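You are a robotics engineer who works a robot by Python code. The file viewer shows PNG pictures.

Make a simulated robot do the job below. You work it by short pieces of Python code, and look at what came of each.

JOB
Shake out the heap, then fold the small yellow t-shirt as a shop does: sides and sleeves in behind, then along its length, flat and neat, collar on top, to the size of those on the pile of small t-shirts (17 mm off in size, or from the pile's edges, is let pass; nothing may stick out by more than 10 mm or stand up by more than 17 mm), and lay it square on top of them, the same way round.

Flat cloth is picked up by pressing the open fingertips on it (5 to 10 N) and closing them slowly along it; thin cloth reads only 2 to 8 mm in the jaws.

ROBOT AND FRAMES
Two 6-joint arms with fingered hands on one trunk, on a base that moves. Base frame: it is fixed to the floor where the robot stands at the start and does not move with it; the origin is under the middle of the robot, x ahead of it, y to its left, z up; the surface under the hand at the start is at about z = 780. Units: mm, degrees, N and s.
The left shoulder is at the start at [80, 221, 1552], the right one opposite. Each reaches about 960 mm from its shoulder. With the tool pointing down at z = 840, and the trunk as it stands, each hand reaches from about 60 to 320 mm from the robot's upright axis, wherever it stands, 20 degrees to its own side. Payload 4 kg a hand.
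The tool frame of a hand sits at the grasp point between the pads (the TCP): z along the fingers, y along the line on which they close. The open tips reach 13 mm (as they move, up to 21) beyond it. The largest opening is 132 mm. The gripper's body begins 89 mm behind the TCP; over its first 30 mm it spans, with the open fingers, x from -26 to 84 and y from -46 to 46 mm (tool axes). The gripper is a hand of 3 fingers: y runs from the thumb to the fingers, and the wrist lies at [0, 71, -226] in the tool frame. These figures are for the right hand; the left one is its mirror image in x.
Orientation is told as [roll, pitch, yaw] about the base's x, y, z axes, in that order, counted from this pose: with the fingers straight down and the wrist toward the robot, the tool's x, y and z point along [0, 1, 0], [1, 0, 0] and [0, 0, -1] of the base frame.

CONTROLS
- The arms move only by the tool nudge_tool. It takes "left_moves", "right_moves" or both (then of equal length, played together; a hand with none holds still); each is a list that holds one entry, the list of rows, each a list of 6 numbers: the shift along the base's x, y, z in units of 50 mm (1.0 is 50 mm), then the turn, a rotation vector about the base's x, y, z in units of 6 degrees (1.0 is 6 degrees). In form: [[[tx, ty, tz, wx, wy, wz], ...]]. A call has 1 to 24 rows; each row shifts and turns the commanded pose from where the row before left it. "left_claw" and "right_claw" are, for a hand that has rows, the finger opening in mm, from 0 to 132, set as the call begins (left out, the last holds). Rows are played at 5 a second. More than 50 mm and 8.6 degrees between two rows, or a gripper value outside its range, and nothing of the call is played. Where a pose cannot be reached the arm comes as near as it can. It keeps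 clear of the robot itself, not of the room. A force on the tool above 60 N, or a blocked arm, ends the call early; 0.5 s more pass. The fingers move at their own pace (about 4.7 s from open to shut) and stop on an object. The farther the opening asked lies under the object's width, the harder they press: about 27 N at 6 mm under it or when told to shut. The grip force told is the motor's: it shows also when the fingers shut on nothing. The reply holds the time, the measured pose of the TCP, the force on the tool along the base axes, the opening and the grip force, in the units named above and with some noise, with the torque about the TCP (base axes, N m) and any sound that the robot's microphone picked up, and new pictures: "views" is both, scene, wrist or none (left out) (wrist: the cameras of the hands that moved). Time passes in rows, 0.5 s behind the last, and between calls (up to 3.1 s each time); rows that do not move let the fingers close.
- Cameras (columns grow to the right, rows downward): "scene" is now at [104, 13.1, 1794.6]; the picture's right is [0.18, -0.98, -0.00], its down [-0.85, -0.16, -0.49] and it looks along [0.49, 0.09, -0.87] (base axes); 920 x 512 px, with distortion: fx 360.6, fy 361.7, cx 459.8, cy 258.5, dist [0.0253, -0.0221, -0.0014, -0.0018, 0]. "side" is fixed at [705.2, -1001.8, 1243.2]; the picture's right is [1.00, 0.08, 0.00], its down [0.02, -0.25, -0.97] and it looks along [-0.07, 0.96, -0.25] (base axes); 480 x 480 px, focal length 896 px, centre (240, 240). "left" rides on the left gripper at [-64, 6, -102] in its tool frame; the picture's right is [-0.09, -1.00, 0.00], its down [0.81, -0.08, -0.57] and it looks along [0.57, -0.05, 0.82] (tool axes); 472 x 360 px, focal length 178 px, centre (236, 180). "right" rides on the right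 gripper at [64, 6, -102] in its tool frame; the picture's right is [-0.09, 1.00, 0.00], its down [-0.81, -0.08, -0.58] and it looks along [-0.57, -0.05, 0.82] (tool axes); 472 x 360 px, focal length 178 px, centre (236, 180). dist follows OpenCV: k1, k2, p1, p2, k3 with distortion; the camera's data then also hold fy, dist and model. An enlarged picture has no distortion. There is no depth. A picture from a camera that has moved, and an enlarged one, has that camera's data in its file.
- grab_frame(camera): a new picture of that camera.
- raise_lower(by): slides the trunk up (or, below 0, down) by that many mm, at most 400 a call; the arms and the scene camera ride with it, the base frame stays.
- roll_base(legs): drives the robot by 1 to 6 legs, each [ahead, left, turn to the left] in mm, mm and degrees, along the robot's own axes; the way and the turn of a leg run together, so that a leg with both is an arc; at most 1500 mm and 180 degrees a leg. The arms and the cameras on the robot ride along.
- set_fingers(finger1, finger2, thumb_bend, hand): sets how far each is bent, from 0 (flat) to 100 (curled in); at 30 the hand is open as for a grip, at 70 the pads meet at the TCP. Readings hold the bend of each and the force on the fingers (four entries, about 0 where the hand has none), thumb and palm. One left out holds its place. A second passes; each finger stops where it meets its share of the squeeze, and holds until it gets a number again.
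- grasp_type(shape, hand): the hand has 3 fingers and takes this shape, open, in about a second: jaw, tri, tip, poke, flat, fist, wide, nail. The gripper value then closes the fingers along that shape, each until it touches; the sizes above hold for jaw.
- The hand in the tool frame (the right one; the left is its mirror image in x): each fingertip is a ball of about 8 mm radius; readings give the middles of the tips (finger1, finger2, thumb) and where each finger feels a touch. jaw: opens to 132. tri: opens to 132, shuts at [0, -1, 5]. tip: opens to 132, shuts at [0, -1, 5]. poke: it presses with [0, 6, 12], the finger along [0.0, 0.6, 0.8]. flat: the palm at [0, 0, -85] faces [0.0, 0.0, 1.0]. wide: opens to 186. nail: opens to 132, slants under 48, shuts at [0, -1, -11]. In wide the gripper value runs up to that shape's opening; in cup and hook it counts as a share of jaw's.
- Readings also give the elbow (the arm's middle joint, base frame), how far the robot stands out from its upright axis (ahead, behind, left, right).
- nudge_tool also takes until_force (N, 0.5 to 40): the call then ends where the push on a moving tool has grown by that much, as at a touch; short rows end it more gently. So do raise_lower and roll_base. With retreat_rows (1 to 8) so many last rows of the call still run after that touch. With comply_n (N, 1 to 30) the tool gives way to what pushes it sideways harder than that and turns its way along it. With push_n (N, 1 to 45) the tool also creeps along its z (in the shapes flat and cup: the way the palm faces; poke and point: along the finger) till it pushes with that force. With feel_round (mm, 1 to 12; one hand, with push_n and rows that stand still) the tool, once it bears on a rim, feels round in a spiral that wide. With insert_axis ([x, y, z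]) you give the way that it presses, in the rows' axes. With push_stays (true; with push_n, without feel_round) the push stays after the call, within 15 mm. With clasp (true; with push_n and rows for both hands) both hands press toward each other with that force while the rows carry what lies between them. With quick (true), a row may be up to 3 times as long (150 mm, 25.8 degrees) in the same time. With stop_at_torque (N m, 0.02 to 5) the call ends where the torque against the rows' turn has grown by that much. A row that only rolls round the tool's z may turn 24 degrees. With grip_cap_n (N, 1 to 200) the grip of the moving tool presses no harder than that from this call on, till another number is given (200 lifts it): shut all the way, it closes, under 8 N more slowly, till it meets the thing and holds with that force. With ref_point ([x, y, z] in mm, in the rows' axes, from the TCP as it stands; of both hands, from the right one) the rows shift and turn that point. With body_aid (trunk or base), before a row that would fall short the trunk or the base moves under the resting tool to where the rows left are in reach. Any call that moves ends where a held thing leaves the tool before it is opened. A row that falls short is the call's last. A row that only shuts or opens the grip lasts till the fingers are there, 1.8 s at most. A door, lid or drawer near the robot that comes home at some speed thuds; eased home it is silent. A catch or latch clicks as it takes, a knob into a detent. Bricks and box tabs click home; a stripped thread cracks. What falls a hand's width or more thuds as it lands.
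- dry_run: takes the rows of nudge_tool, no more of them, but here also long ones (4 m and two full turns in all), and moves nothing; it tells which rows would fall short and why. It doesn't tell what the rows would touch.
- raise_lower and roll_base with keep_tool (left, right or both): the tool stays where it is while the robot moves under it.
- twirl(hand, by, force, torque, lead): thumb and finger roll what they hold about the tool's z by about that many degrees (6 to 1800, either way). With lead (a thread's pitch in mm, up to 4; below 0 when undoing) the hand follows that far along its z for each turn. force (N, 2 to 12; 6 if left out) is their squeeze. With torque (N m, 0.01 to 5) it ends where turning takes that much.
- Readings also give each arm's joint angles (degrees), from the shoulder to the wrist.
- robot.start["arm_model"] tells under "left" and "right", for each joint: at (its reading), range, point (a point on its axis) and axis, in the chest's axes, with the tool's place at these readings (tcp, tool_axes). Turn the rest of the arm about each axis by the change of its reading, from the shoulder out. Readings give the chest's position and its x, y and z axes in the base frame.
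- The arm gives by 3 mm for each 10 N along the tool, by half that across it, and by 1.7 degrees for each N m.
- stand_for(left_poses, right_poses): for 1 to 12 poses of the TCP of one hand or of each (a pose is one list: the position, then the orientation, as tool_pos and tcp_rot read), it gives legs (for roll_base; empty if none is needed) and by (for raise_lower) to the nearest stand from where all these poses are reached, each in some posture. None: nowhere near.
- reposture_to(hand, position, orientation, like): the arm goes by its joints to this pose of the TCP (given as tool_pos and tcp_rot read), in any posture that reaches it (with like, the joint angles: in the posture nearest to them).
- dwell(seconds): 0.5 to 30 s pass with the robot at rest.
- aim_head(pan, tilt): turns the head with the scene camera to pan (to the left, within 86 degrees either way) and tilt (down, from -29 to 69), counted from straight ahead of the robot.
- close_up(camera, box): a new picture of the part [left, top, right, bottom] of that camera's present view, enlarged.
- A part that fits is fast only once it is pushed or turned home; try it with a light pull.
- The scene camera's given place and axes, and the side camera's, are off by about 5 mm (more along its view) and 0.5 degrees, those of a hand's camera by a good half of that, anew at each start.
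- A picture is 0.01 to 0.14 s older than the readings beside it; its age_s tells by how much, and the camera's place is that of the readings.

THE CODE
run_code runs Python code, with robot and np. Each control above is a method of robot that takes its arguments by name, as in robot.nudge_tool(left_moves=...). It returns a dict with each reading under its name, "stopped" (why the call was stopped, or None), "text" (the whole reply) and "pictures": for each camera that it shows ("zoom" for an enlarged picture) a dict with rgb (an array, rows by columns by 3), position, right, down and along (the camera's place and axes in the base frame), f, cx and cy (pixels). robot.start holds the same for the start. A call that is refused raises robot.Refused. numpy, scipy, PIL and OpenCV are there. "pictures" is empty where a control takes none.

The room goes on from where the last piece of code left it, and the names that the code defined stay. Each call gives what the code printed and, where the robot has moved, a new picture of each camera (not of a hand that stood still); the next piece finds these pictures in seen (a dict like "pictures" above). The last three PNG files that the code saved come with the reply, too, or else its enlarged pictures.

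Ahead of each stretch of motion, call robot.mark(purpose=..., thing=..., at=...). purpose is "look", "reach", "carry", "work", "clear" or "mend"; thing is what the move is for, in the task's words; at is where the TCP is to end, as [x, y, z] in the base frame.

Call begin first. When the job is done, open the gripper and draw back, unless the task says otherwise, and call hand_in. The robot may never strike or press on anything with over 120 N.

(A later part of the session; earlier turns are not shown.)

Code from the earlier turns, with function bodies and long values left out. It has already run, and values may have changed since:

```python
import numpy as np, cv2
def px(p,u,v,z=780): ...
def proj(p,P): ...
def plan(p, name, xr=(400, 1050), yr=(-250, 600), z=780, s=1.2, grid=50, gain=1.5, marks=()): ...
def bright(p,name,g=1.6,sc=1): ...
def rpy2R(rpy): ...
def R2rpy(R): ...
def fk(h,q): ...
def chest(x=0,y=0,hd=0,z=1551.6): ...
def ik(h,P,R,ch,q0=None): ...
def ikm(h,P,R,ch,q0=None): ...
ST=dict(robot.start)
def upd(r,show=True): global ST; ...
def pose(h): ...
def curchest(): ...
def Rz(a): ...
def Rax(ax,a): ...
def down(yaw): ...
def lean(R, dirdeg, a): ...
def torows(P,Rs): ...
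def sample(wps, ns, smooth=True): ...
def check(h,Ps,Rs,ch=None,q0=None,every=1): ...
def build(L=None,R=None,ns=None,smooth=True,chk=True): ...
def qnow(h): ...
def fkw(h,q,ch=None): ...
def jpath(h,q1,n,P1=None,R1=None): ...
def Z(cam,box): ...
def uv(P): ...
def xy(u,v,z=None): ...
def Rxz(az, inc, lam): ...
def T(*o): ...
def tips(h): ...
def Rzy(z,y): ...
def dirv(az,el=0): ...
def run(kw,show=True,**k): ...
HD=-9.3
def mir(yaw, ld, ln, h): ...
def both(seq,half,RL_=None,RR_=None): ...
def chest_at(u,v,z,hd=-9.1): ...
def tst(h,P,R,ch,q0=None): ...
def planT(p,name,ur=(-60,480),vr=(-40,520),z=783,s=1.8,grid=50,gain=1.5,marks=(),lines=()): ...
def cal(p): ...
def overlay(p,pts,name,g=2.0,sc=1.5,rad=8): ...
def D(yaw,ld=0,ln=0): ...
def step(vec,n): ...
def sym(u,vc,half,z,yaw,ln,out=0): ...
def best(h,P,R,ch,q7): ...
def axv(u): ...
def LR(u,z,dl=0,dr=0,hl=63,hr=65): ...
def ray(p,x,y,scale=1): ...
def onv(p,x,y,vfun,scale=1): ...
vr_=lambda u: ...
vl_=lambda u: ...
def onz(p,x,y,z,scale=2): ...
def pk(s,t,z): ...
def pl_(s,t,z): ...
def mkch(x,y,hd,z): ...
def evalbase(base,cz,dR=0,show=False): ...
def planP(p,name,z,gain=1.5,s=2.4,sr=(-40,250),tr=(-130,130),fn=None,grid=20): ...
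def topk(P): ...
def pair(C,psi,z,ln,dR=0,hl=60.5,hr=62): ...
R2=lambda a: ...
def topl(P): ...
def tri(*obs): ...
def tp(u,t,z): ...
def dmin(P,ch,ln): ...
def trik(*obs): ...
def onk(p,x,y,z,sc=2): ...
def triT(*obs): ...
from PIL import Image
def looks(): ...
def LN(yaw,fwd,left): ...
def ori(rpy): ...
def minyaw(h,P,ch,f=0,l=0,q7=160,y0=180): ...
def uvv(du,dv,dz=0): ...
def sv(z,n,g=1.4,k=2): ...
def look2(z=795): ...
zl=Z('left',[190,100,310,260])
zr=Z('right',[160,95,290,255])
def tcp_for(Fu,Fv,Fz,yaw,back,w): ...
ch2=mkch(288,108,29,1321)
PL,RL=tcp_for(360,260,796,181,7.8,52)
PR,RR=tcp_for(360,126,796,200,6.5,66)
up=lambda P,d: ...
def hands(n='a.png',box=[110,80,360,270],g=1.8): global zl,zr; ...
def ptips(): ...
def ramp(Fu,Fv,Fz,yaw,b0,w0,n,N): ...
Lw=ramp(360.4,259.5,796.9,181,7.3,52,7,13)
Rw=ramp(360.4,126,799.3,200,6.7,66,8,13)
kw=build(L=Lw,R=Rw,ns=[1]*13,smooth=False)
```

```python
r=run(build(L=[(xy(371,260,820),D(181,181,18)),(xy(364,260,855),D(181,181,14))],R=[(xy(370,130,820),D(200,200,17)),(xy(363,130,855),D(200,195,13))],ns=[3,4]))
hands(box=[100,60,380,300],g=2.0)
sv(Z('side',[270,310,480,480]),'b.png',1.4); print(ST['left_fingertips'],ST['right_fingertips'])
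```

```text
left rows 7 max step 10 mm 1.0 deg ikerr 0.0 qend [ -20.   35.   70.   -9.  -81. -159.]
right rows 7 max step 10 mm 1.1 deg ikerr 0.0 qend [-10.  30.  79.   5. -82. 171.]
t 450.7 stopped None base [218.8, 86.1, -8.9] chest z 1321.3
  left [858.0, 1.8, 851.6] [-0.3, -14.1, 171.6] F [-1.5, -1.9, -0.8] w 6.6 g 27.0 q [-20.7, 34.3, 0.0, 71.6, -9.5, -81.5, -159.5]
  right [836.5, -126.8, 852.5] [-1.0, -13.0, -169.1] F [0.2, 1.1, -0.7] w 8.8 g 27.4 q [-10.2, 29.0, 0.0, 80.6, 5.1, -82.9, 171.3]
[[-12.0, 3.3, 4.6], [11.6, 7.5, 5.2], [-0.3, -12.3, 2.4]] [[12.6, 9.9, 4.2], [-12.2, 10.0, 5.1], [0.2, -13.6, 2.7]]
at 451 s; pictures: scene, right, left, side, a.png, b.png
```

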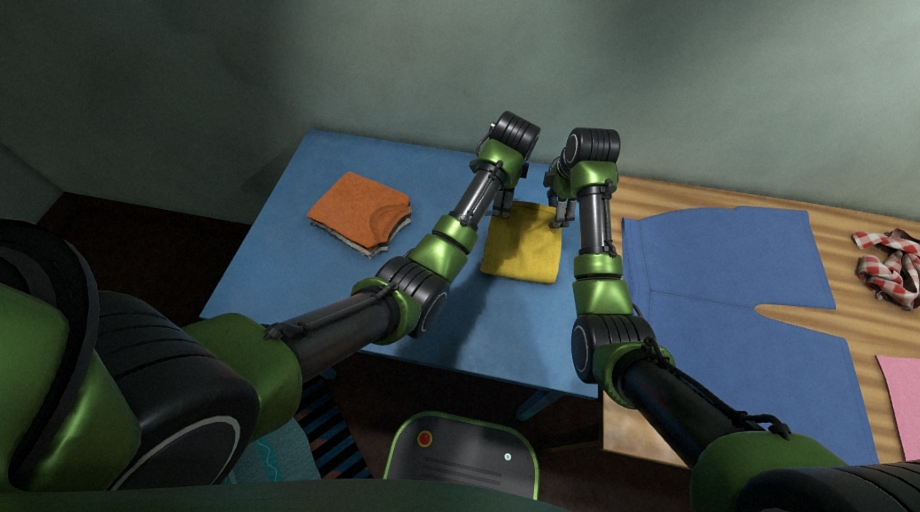

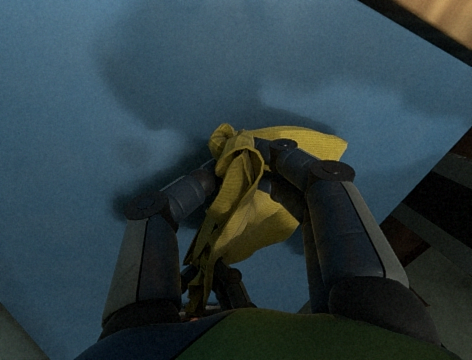

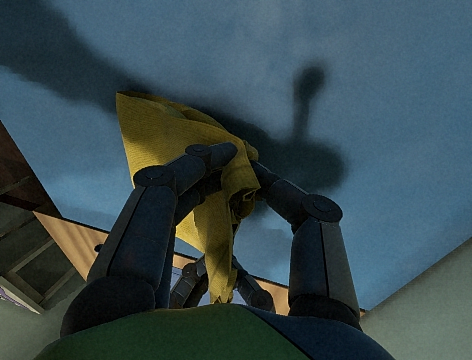

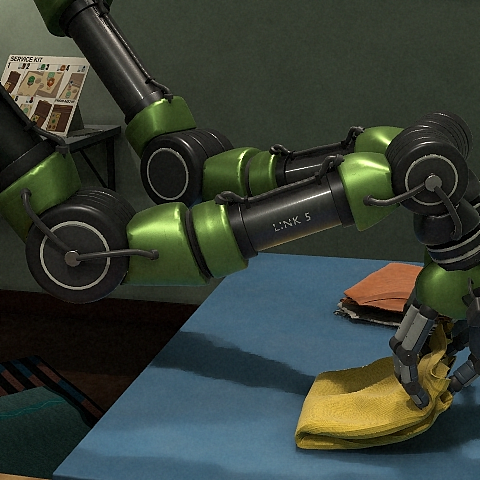

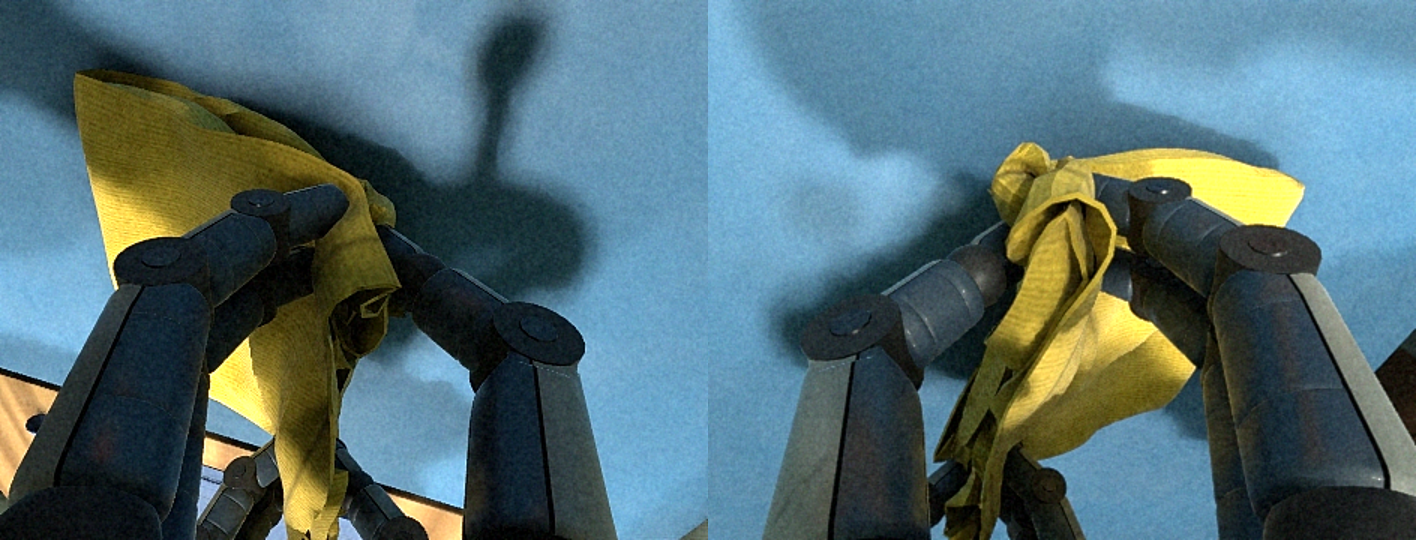

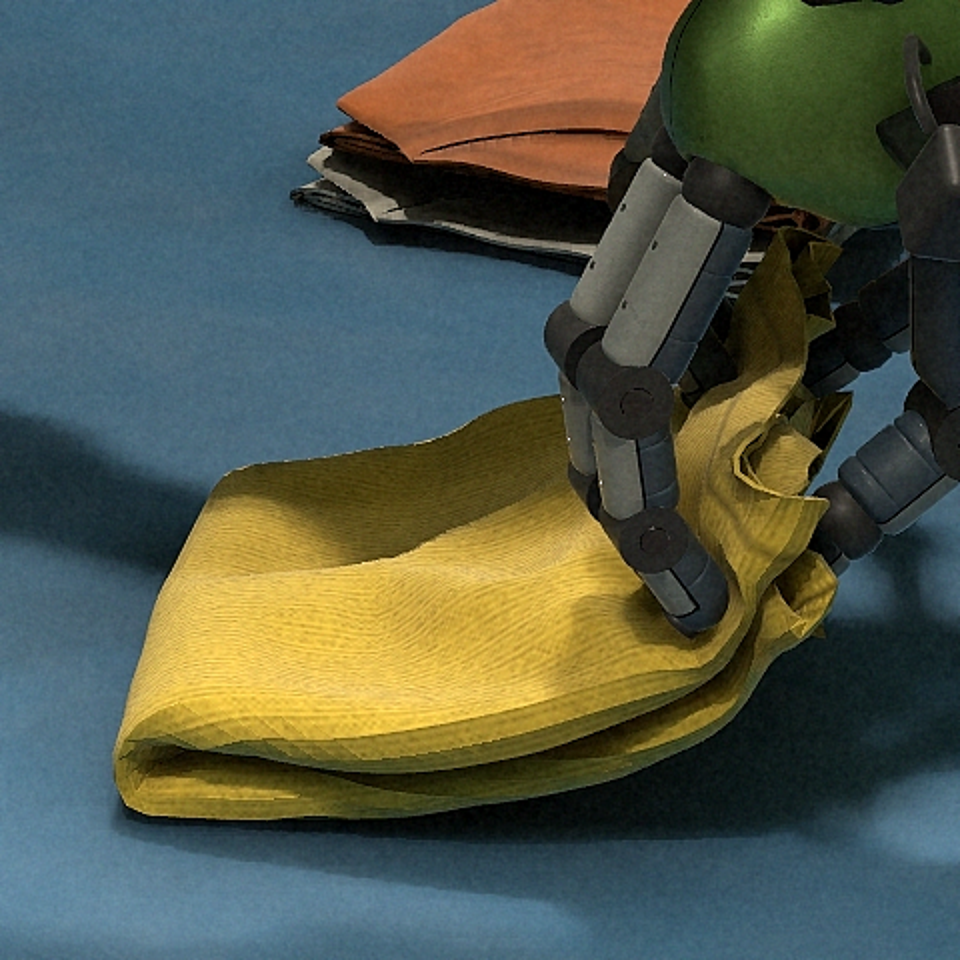

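```python
B0=np.array(ST['robot x, y, heading']); B1=np.array([288,108,29.0])
def back_to_now(P):
    d=R2(B0[2]-B1[2])@(np.array(P[:2])-B1[:2]); return np.r_[B0[:2]+d,P[2]]
Cc=back_to_now(pl_(150,-1,1020)); psi=63.2+B0[2]-B1[2]; print(uv(Cc),psi)
Lw=[(xy(340,260,902),D(181,181,9)),(xy(308,260,950),D(181,181,3))]
Rw=[(xy(339,130,902),D(201,190,9)),(xy(307,130,950),D(202,185,3))]
c0=xy(298,200,0)
for a,z,dR in((0.15,995,20),(0.6,1018,12),(1.0,1020,6)):
    C=c0*(1-a)+Cc*a; l_,r_=pair(C,HD+(psi-HD)*a,z,2+4*a,dR,65.5,65.5); Lw.append(l_); Rw.append(r_)
kw=build(L=Lw,R=Rw,ns=[4,4,4,6,6])
r=run(kw)
hands(box=[80,30,400,300],g=1.8)
sv(Z('side',[220,100,480,400]),'b.png',1.5)
sv(Z('scene',[330,90,560,280]),'c.png',1.4,1.2);
```

```text
[389.  194.4] 25.300000000000004
left rows 24 max step 16 mm 2.6 deg ikerr 0.0 qend [ -30.   37.   92.  -41. -102. -135.]
right rows 24 max step 16 mm 1.6 deg ikerr 0.0 qend [ -6.  39.  90.  24. -88. 154.]
t 456.5 stopped None base [218.8, 86.1, -8.9] chest z 1321.3
  left [844.5, -9.5, 1020.3] [0.0, 6.2, -154.6] F [-0.2, -1.2, -0.7] w 6.6 g 26.9 q [-30.1, 37.1, 0.0, 93.6, -41.8, -102.3, -135.5]
  right [899.7, -126.9, 1020.0] [0.4, 6.0, -148.7] F [-0.1, 0.8, -1.2] w 8.8 g 27.3 q [-6.0, 38.2, 0.0, 91.6, 23.6, -88.9, 154.0]
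at 458 s; pictures: scene, right, left, side, a.png, b.png, c.png
```

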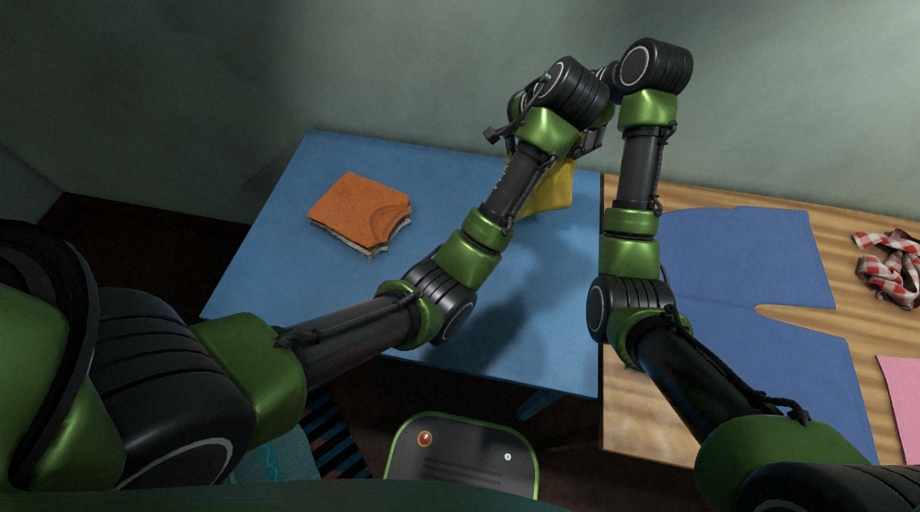

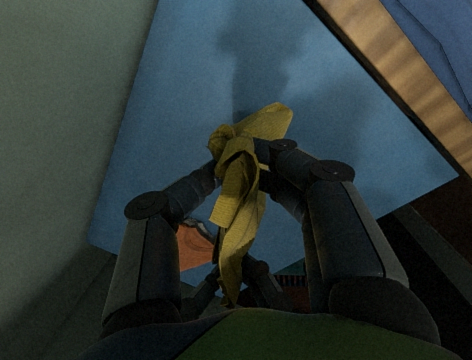

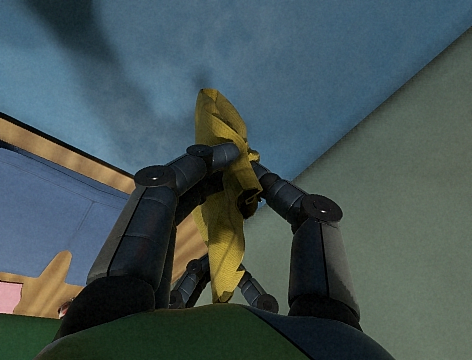

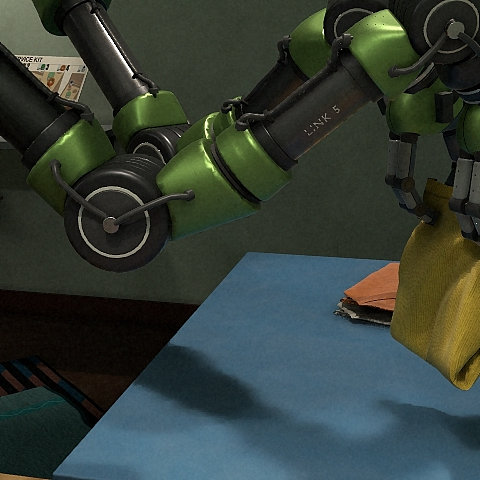

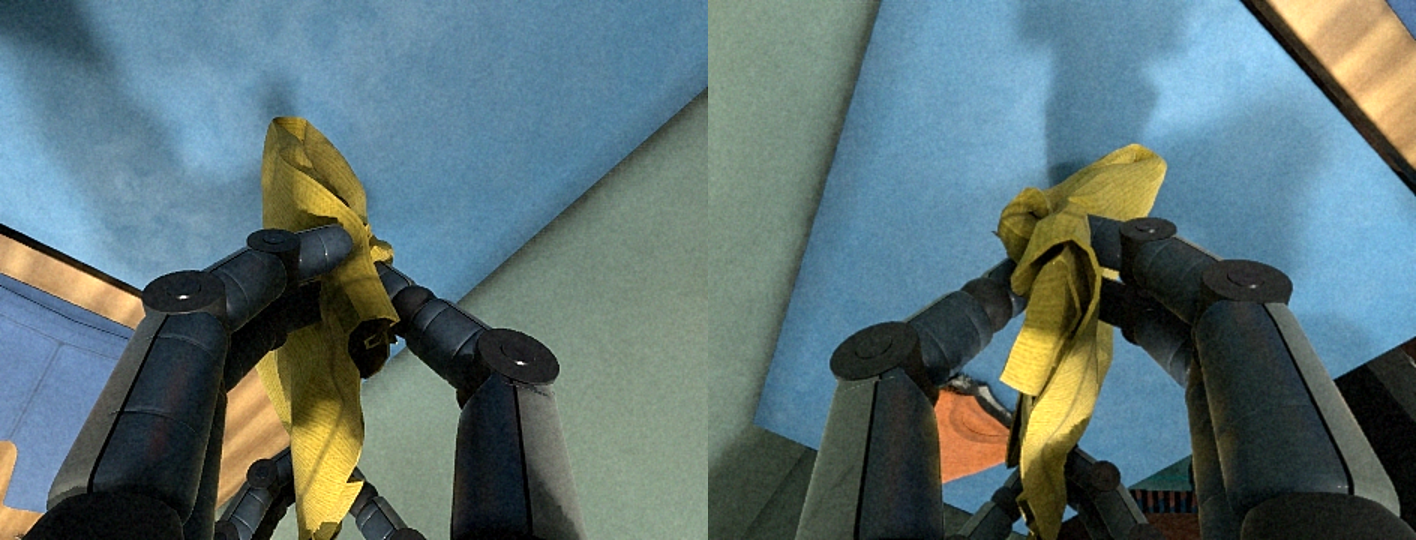

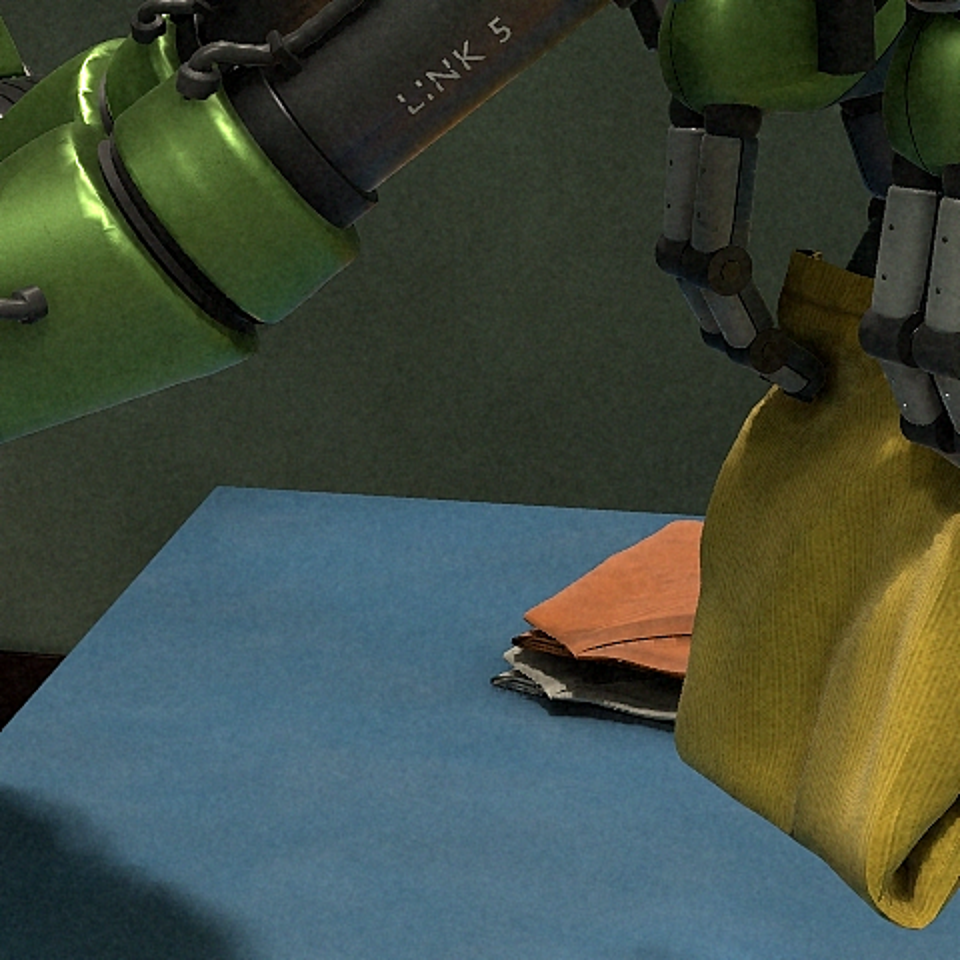

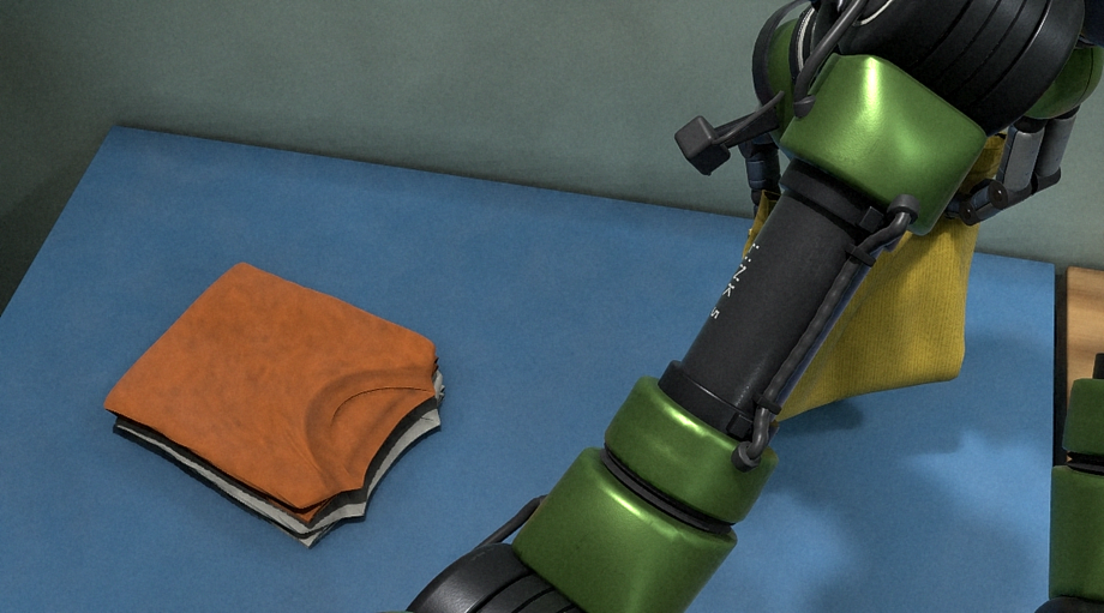

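```python
dth=B1[2]-B0[2]; d=R2(-B0[2])@(B1[:2]-B0[:2]); hh=np.radians(dth/2); leg=R2(-dth/2)@d/(np.sin(hh)/hh); print(leg,dth)
r=upd(robot.roll_base(legs=[[float(leg[0]),float(leg[1]),float(dth)]]))
print(topl(pose('left')[0]),topl(pose('right')[0]))
hands(box=[60,0,420,300],g=1.6)
sv(Z('side',[280,120,480,350]),'b.png',1.5)
sv(Z('scene',[380,80,640,300]),'c.png',1.4,1.2);
```

```text
[73.3  9.7] 37.9
t 460.2 stopped None base [291.7, 108.1, 29.1] chest z 1321.3
  left [841.6, 415.8, 1020.3] [0.0, 6.2, -116.7] F [1.1, -1.0, -1.1] w 6.5 g 27.3 q [-30.1, 37.1, 0.0, 93.6, -41.8, -102.2, -135.5]
  right [958.1, 357.0, 1019.1] [0.3, 6.0, -110.8] F [-0.8, 1.1, -0.8] w 9.4 g 26.4 q [-5.9, 38.2, 0.0, 91.3, 23.7, -88.8, 153.9]
[ 149.3   61.9 1020.3] [ 149.4  -68.6 1019.1]
at 461 s; pictures: scene, right, left, side, a.png, b.png, c.png
```

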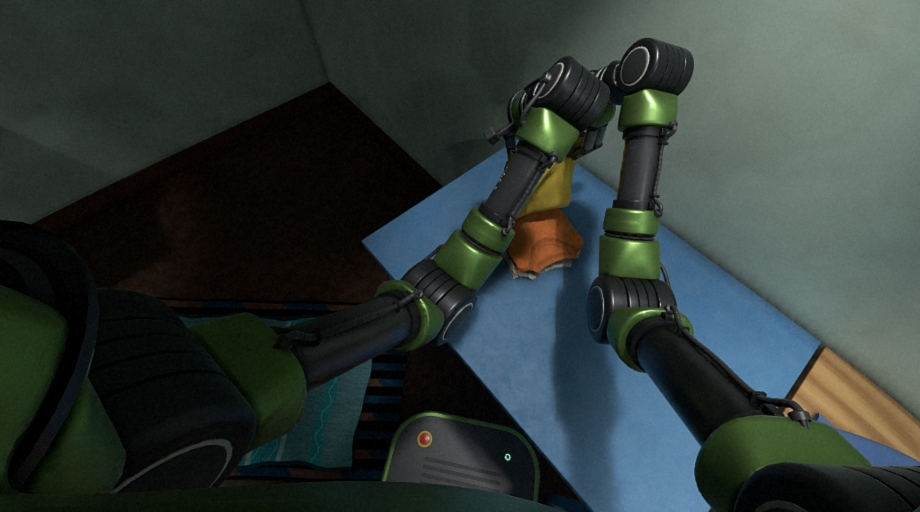

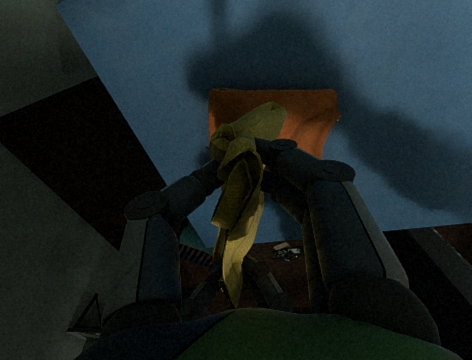

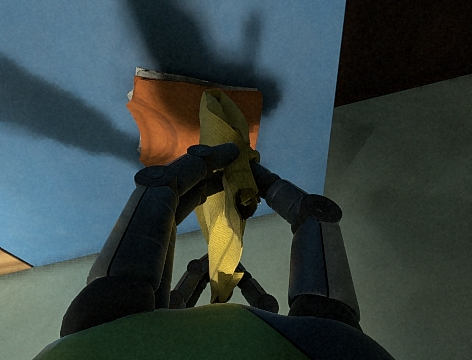

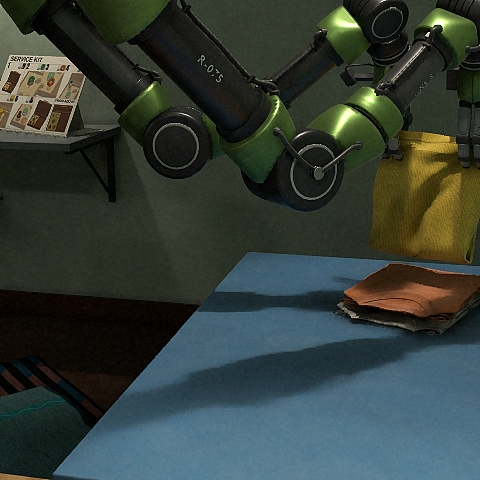

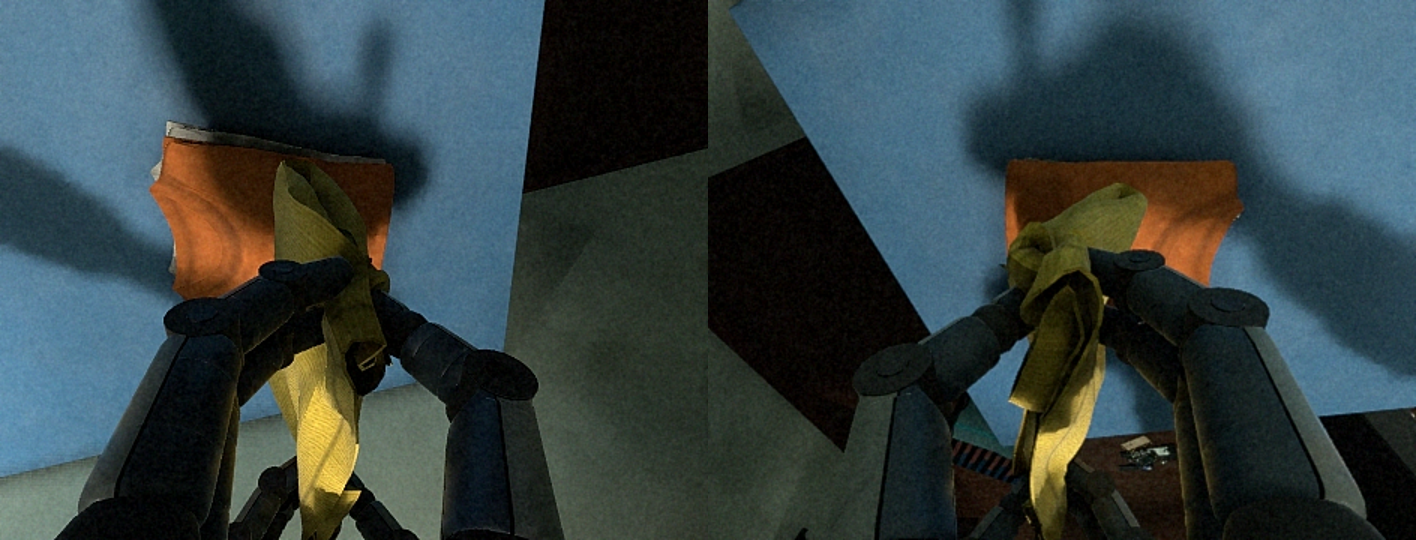

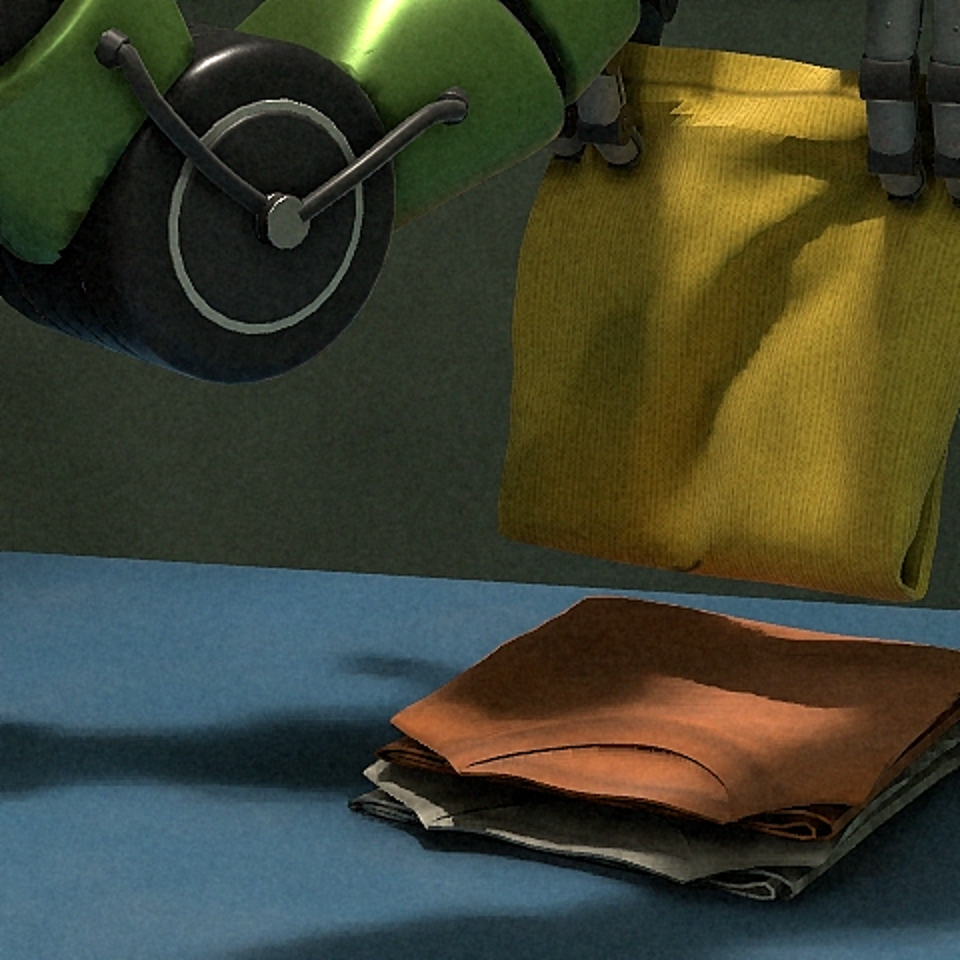

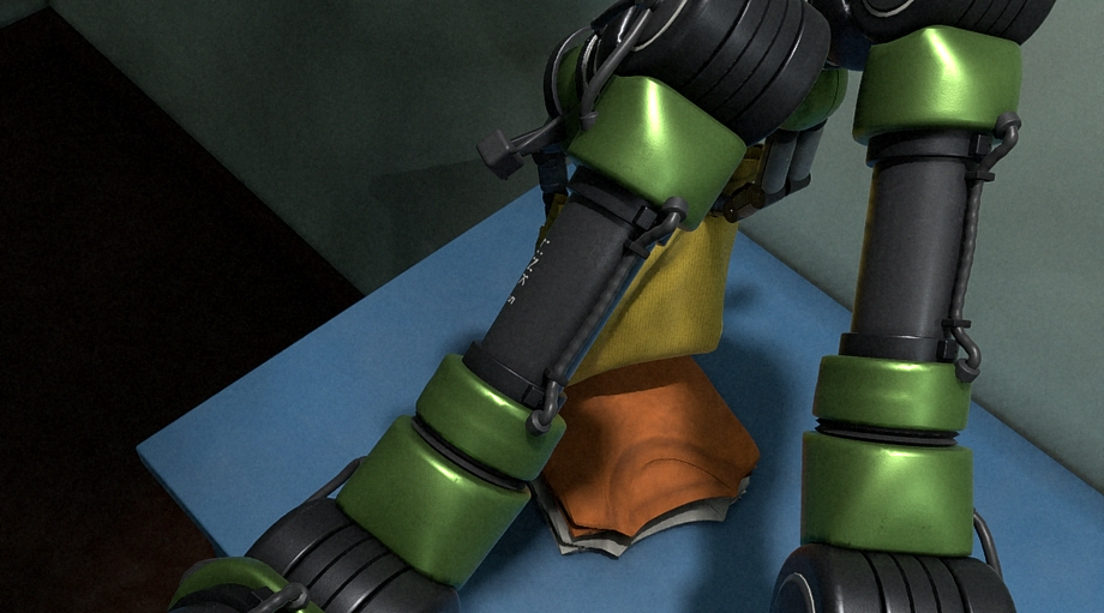

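```python
zl=Z('left',[110,50,290,200]); zr=Z('right',[190,60,370,200]); zs=Z('side',[320,170,480,345]); zc=cal(Z('scene',[490,160,610,290]))
a=planP(zl,None,817,gain=2.0,s=2.6,sr=(-30,250),tr=(-110,120),fn=pl_); b=planP(zr,None,817,gain=2.4,s=2.6,sr=(-30,250),tr=(-120,110),fn=pl_)
Image.fromarray(np.hstack([a,b])).save('a.png')
Image.fromarray(np.hstack([sv(zl,None,2,1.5),sv(zr,None,2.4,1.5)])).save('b.png')
sv(zs,'c.png',1.6);
```

```text
at 461 s; pictures: a.png, b.png, c.png
```

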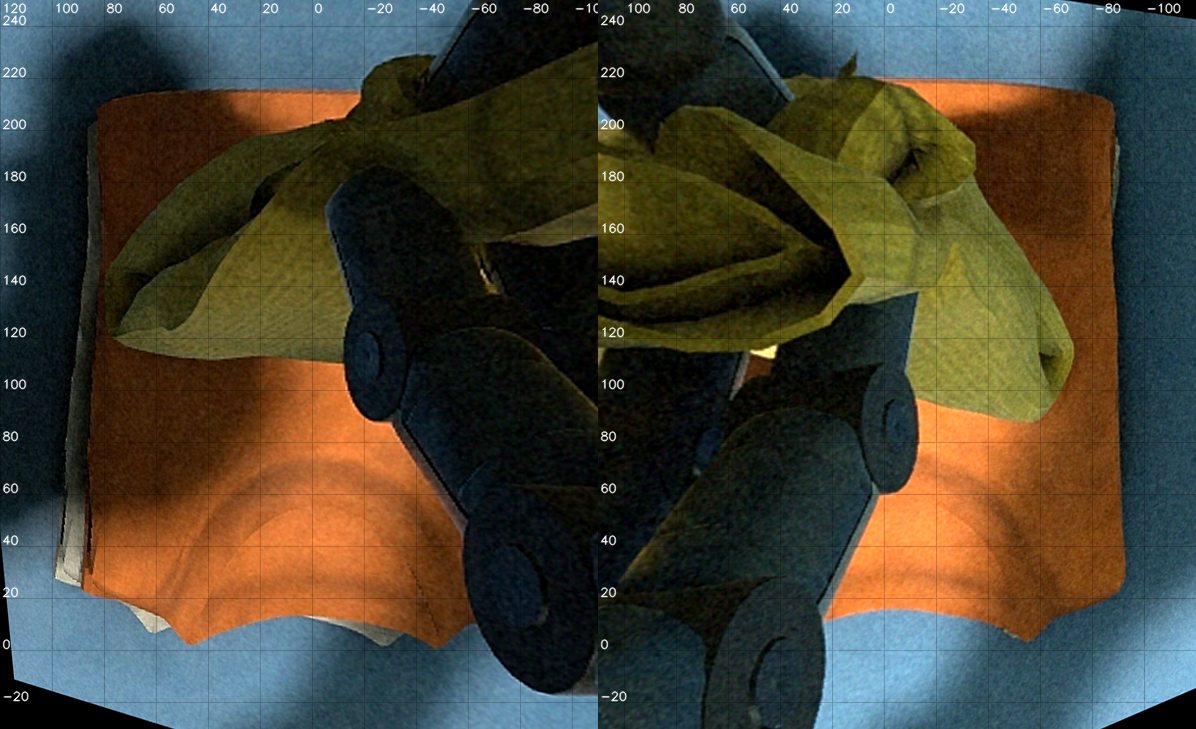

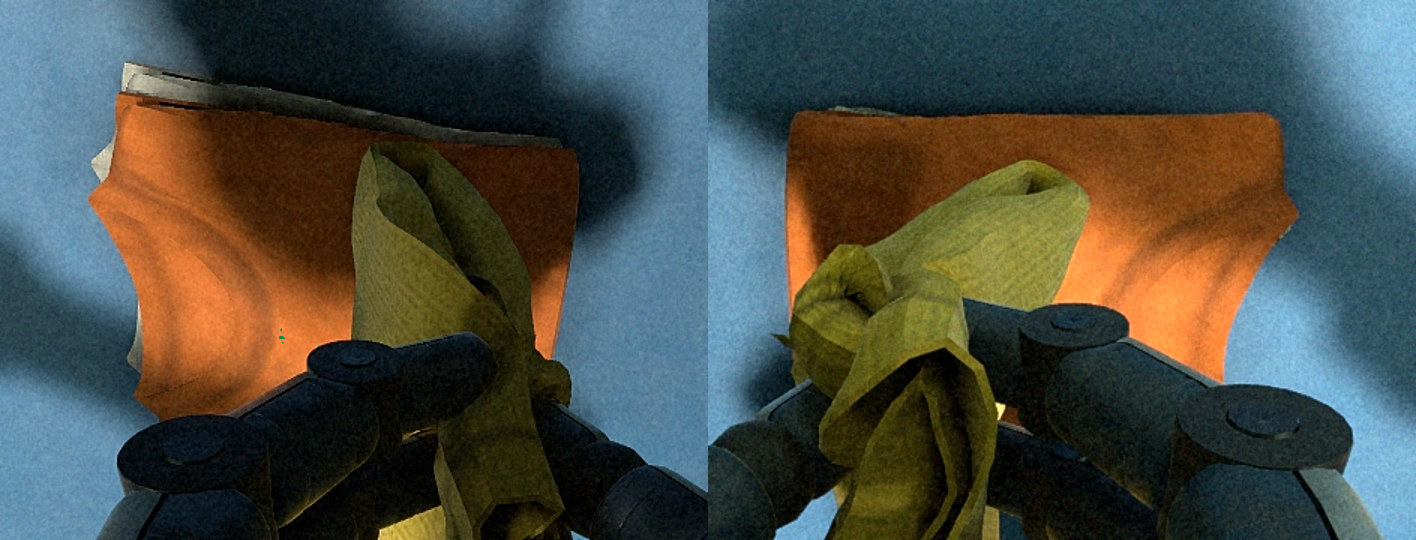

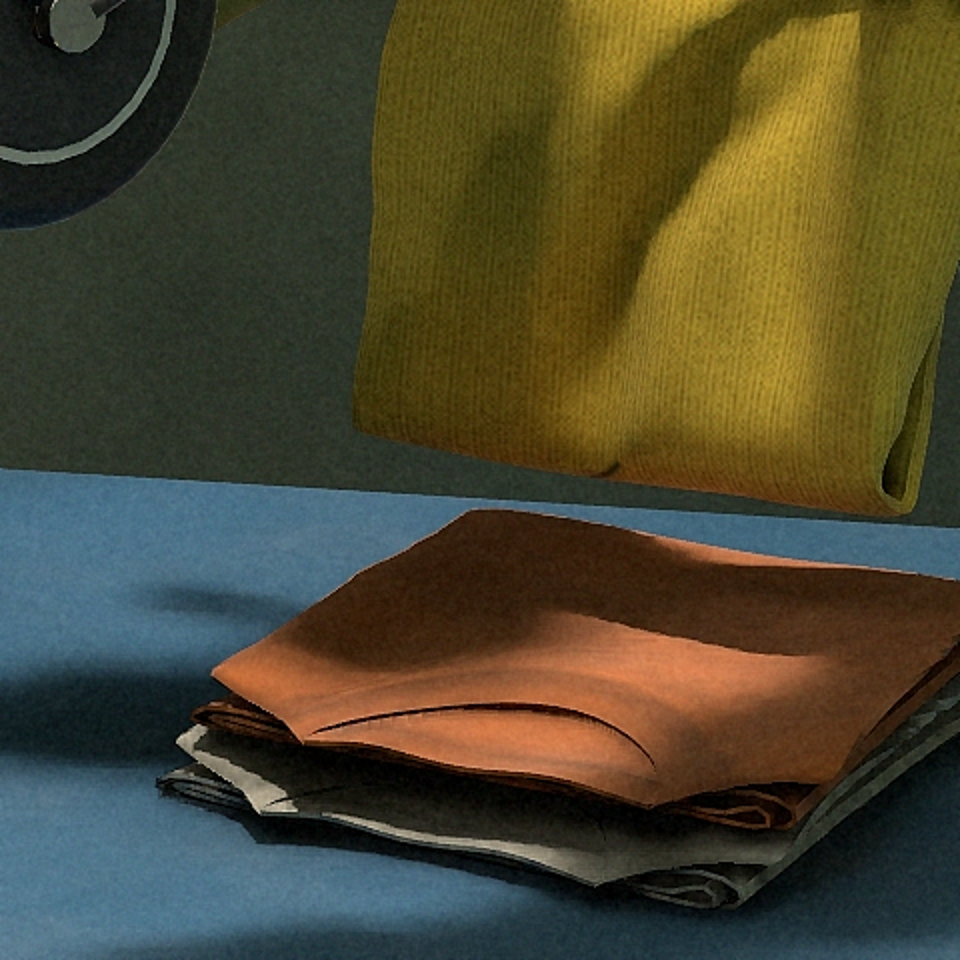

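```python
print('L corner',tri((zl,395,146,1.5),(zs,358,430,2)))
print('R corner',tri((zr,1030-708,162,1.5),(zs,905,512,2)))
print('pile L shoulder',tri((zl,120,95,1.5),(zs,213,672,2)),'L neck',tri((zl,90,198,1.5),(zs,303,742,2)))
print('pile R neck',tri((zr,1298-708,214,1.5),(zs,652,803,2)),'R shoulder',tri((zr,1275-708,117,1.5),(zs,838,778,2)))
print('pile far L',tri((zl,575,150,1.5),(zs,480,511,2)))
```

```text
L corner (array([130.3,  87.6, 864.8]), [2.6, 2.6])
R corner (array([117.8, -79.8, 866.8]), [2.2, 2.2])
pile L shoulder (array([ 24.6,  87.4, 818.9]), [0.4, 0.4]) L neck (array([  0.7,  47.5, 812.2]), [1.2, 1.2])
pile R neck (array([  0.6, -52.3, 812.1]), [2.1, 2.1]) R shoulder (array([ 25.1, -91.6, 819.7]), [0.1, 0.1])
pile far L (array([208.9,  82.2, 820.9]), [0.6, 0.6])
at 461 s; pictures: none, as the robot has not moved
```

```python
robot.mark(purpose='carry',thing='folded yellow t-shirt onto the pile',at=[float(x) for x in pl_(64,63,843)])
path=[(225,-7,1008,7,5),(258,-8,974,7,3),(225,-8,968,9,2),(185,-7,966,12,1),(143,-6,950,17,0),(104,-4,917,22,0),(80,-3,878,26,0)]
W=[pair(pl_(s,t,z),63.2,z,ln,dR,65.5,65.5) for s,t,z,ln,dR in path]
kw=build(L=[w[0] for w in W],R=[w[1] for w in W],ns=[4,4,3,3,3,3,4])
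r=run(kw)
def look3(z=835,sr=(-40,260)):
    global zl,zr,zs,zc
    zl=robot.grab_frame(camera='left')['pictures']['left']; zr=robot.grab_frame(camera='right')['pictures']['right']
    zs=Z('side',[310,190,480,350]); zc=cal(Z('scene',[470,150,620,300]))
    a=planP(zl,None,z,gain=2.0,s=2.6,sr=sr,tr=(-20,130),fn=pl_); b=planP(zr,None,z,gain=2.2,s=2.6,sr=sr,tr=(-130,20),fn=pl_)
    c=planP(zc,None,z,gain=1.6,s=2.6,sr=sr,tr=(-130,130),fn=pl_)
    Image.fromarray(np.hstack([a,b,c])).save('a.png'); sv(zs,'b.png',1.6)
    Image.fromarray(np.hstack([sv(zl,None,1.8,1.5),sv(zr,None,2,1.5)])).save('c.png')
look3(828)
```

```text
left rows 24 max step 23 mm 1.7 deg ikerr 0.0 qend [ -44.   20.   88.  -64.  -87. -111.]
right rows 24 max step 23 mm 1.7 deg ikerr 0.0 qend [  2.  10. 102.  40. -58. 140.]
t 466.6 stopped None base [291.7, 108.1, 29.1] chest z 1321.3
  left [810.1, 353.3, 878.2] [-0.3, 25.7, -117.3] F [1.0, -0.1, -0.7] w 6.5 g 26.6 q [-44.3, 19.5, 0.0, 88.9, -63.4, -87.2, -111.6]
  right [926.7, 294.2, 878.4] [-0.1, 25.9, -116.8] F [-0.3, 1.2, -0.9] w 9.2 g 26.6 q [1.9, 9.4, 0.0, 102.8, 39.3, -58.1, 140.0]
at 467 s; pictures: scene, right, left, side, a.png, b.png, c.png
```

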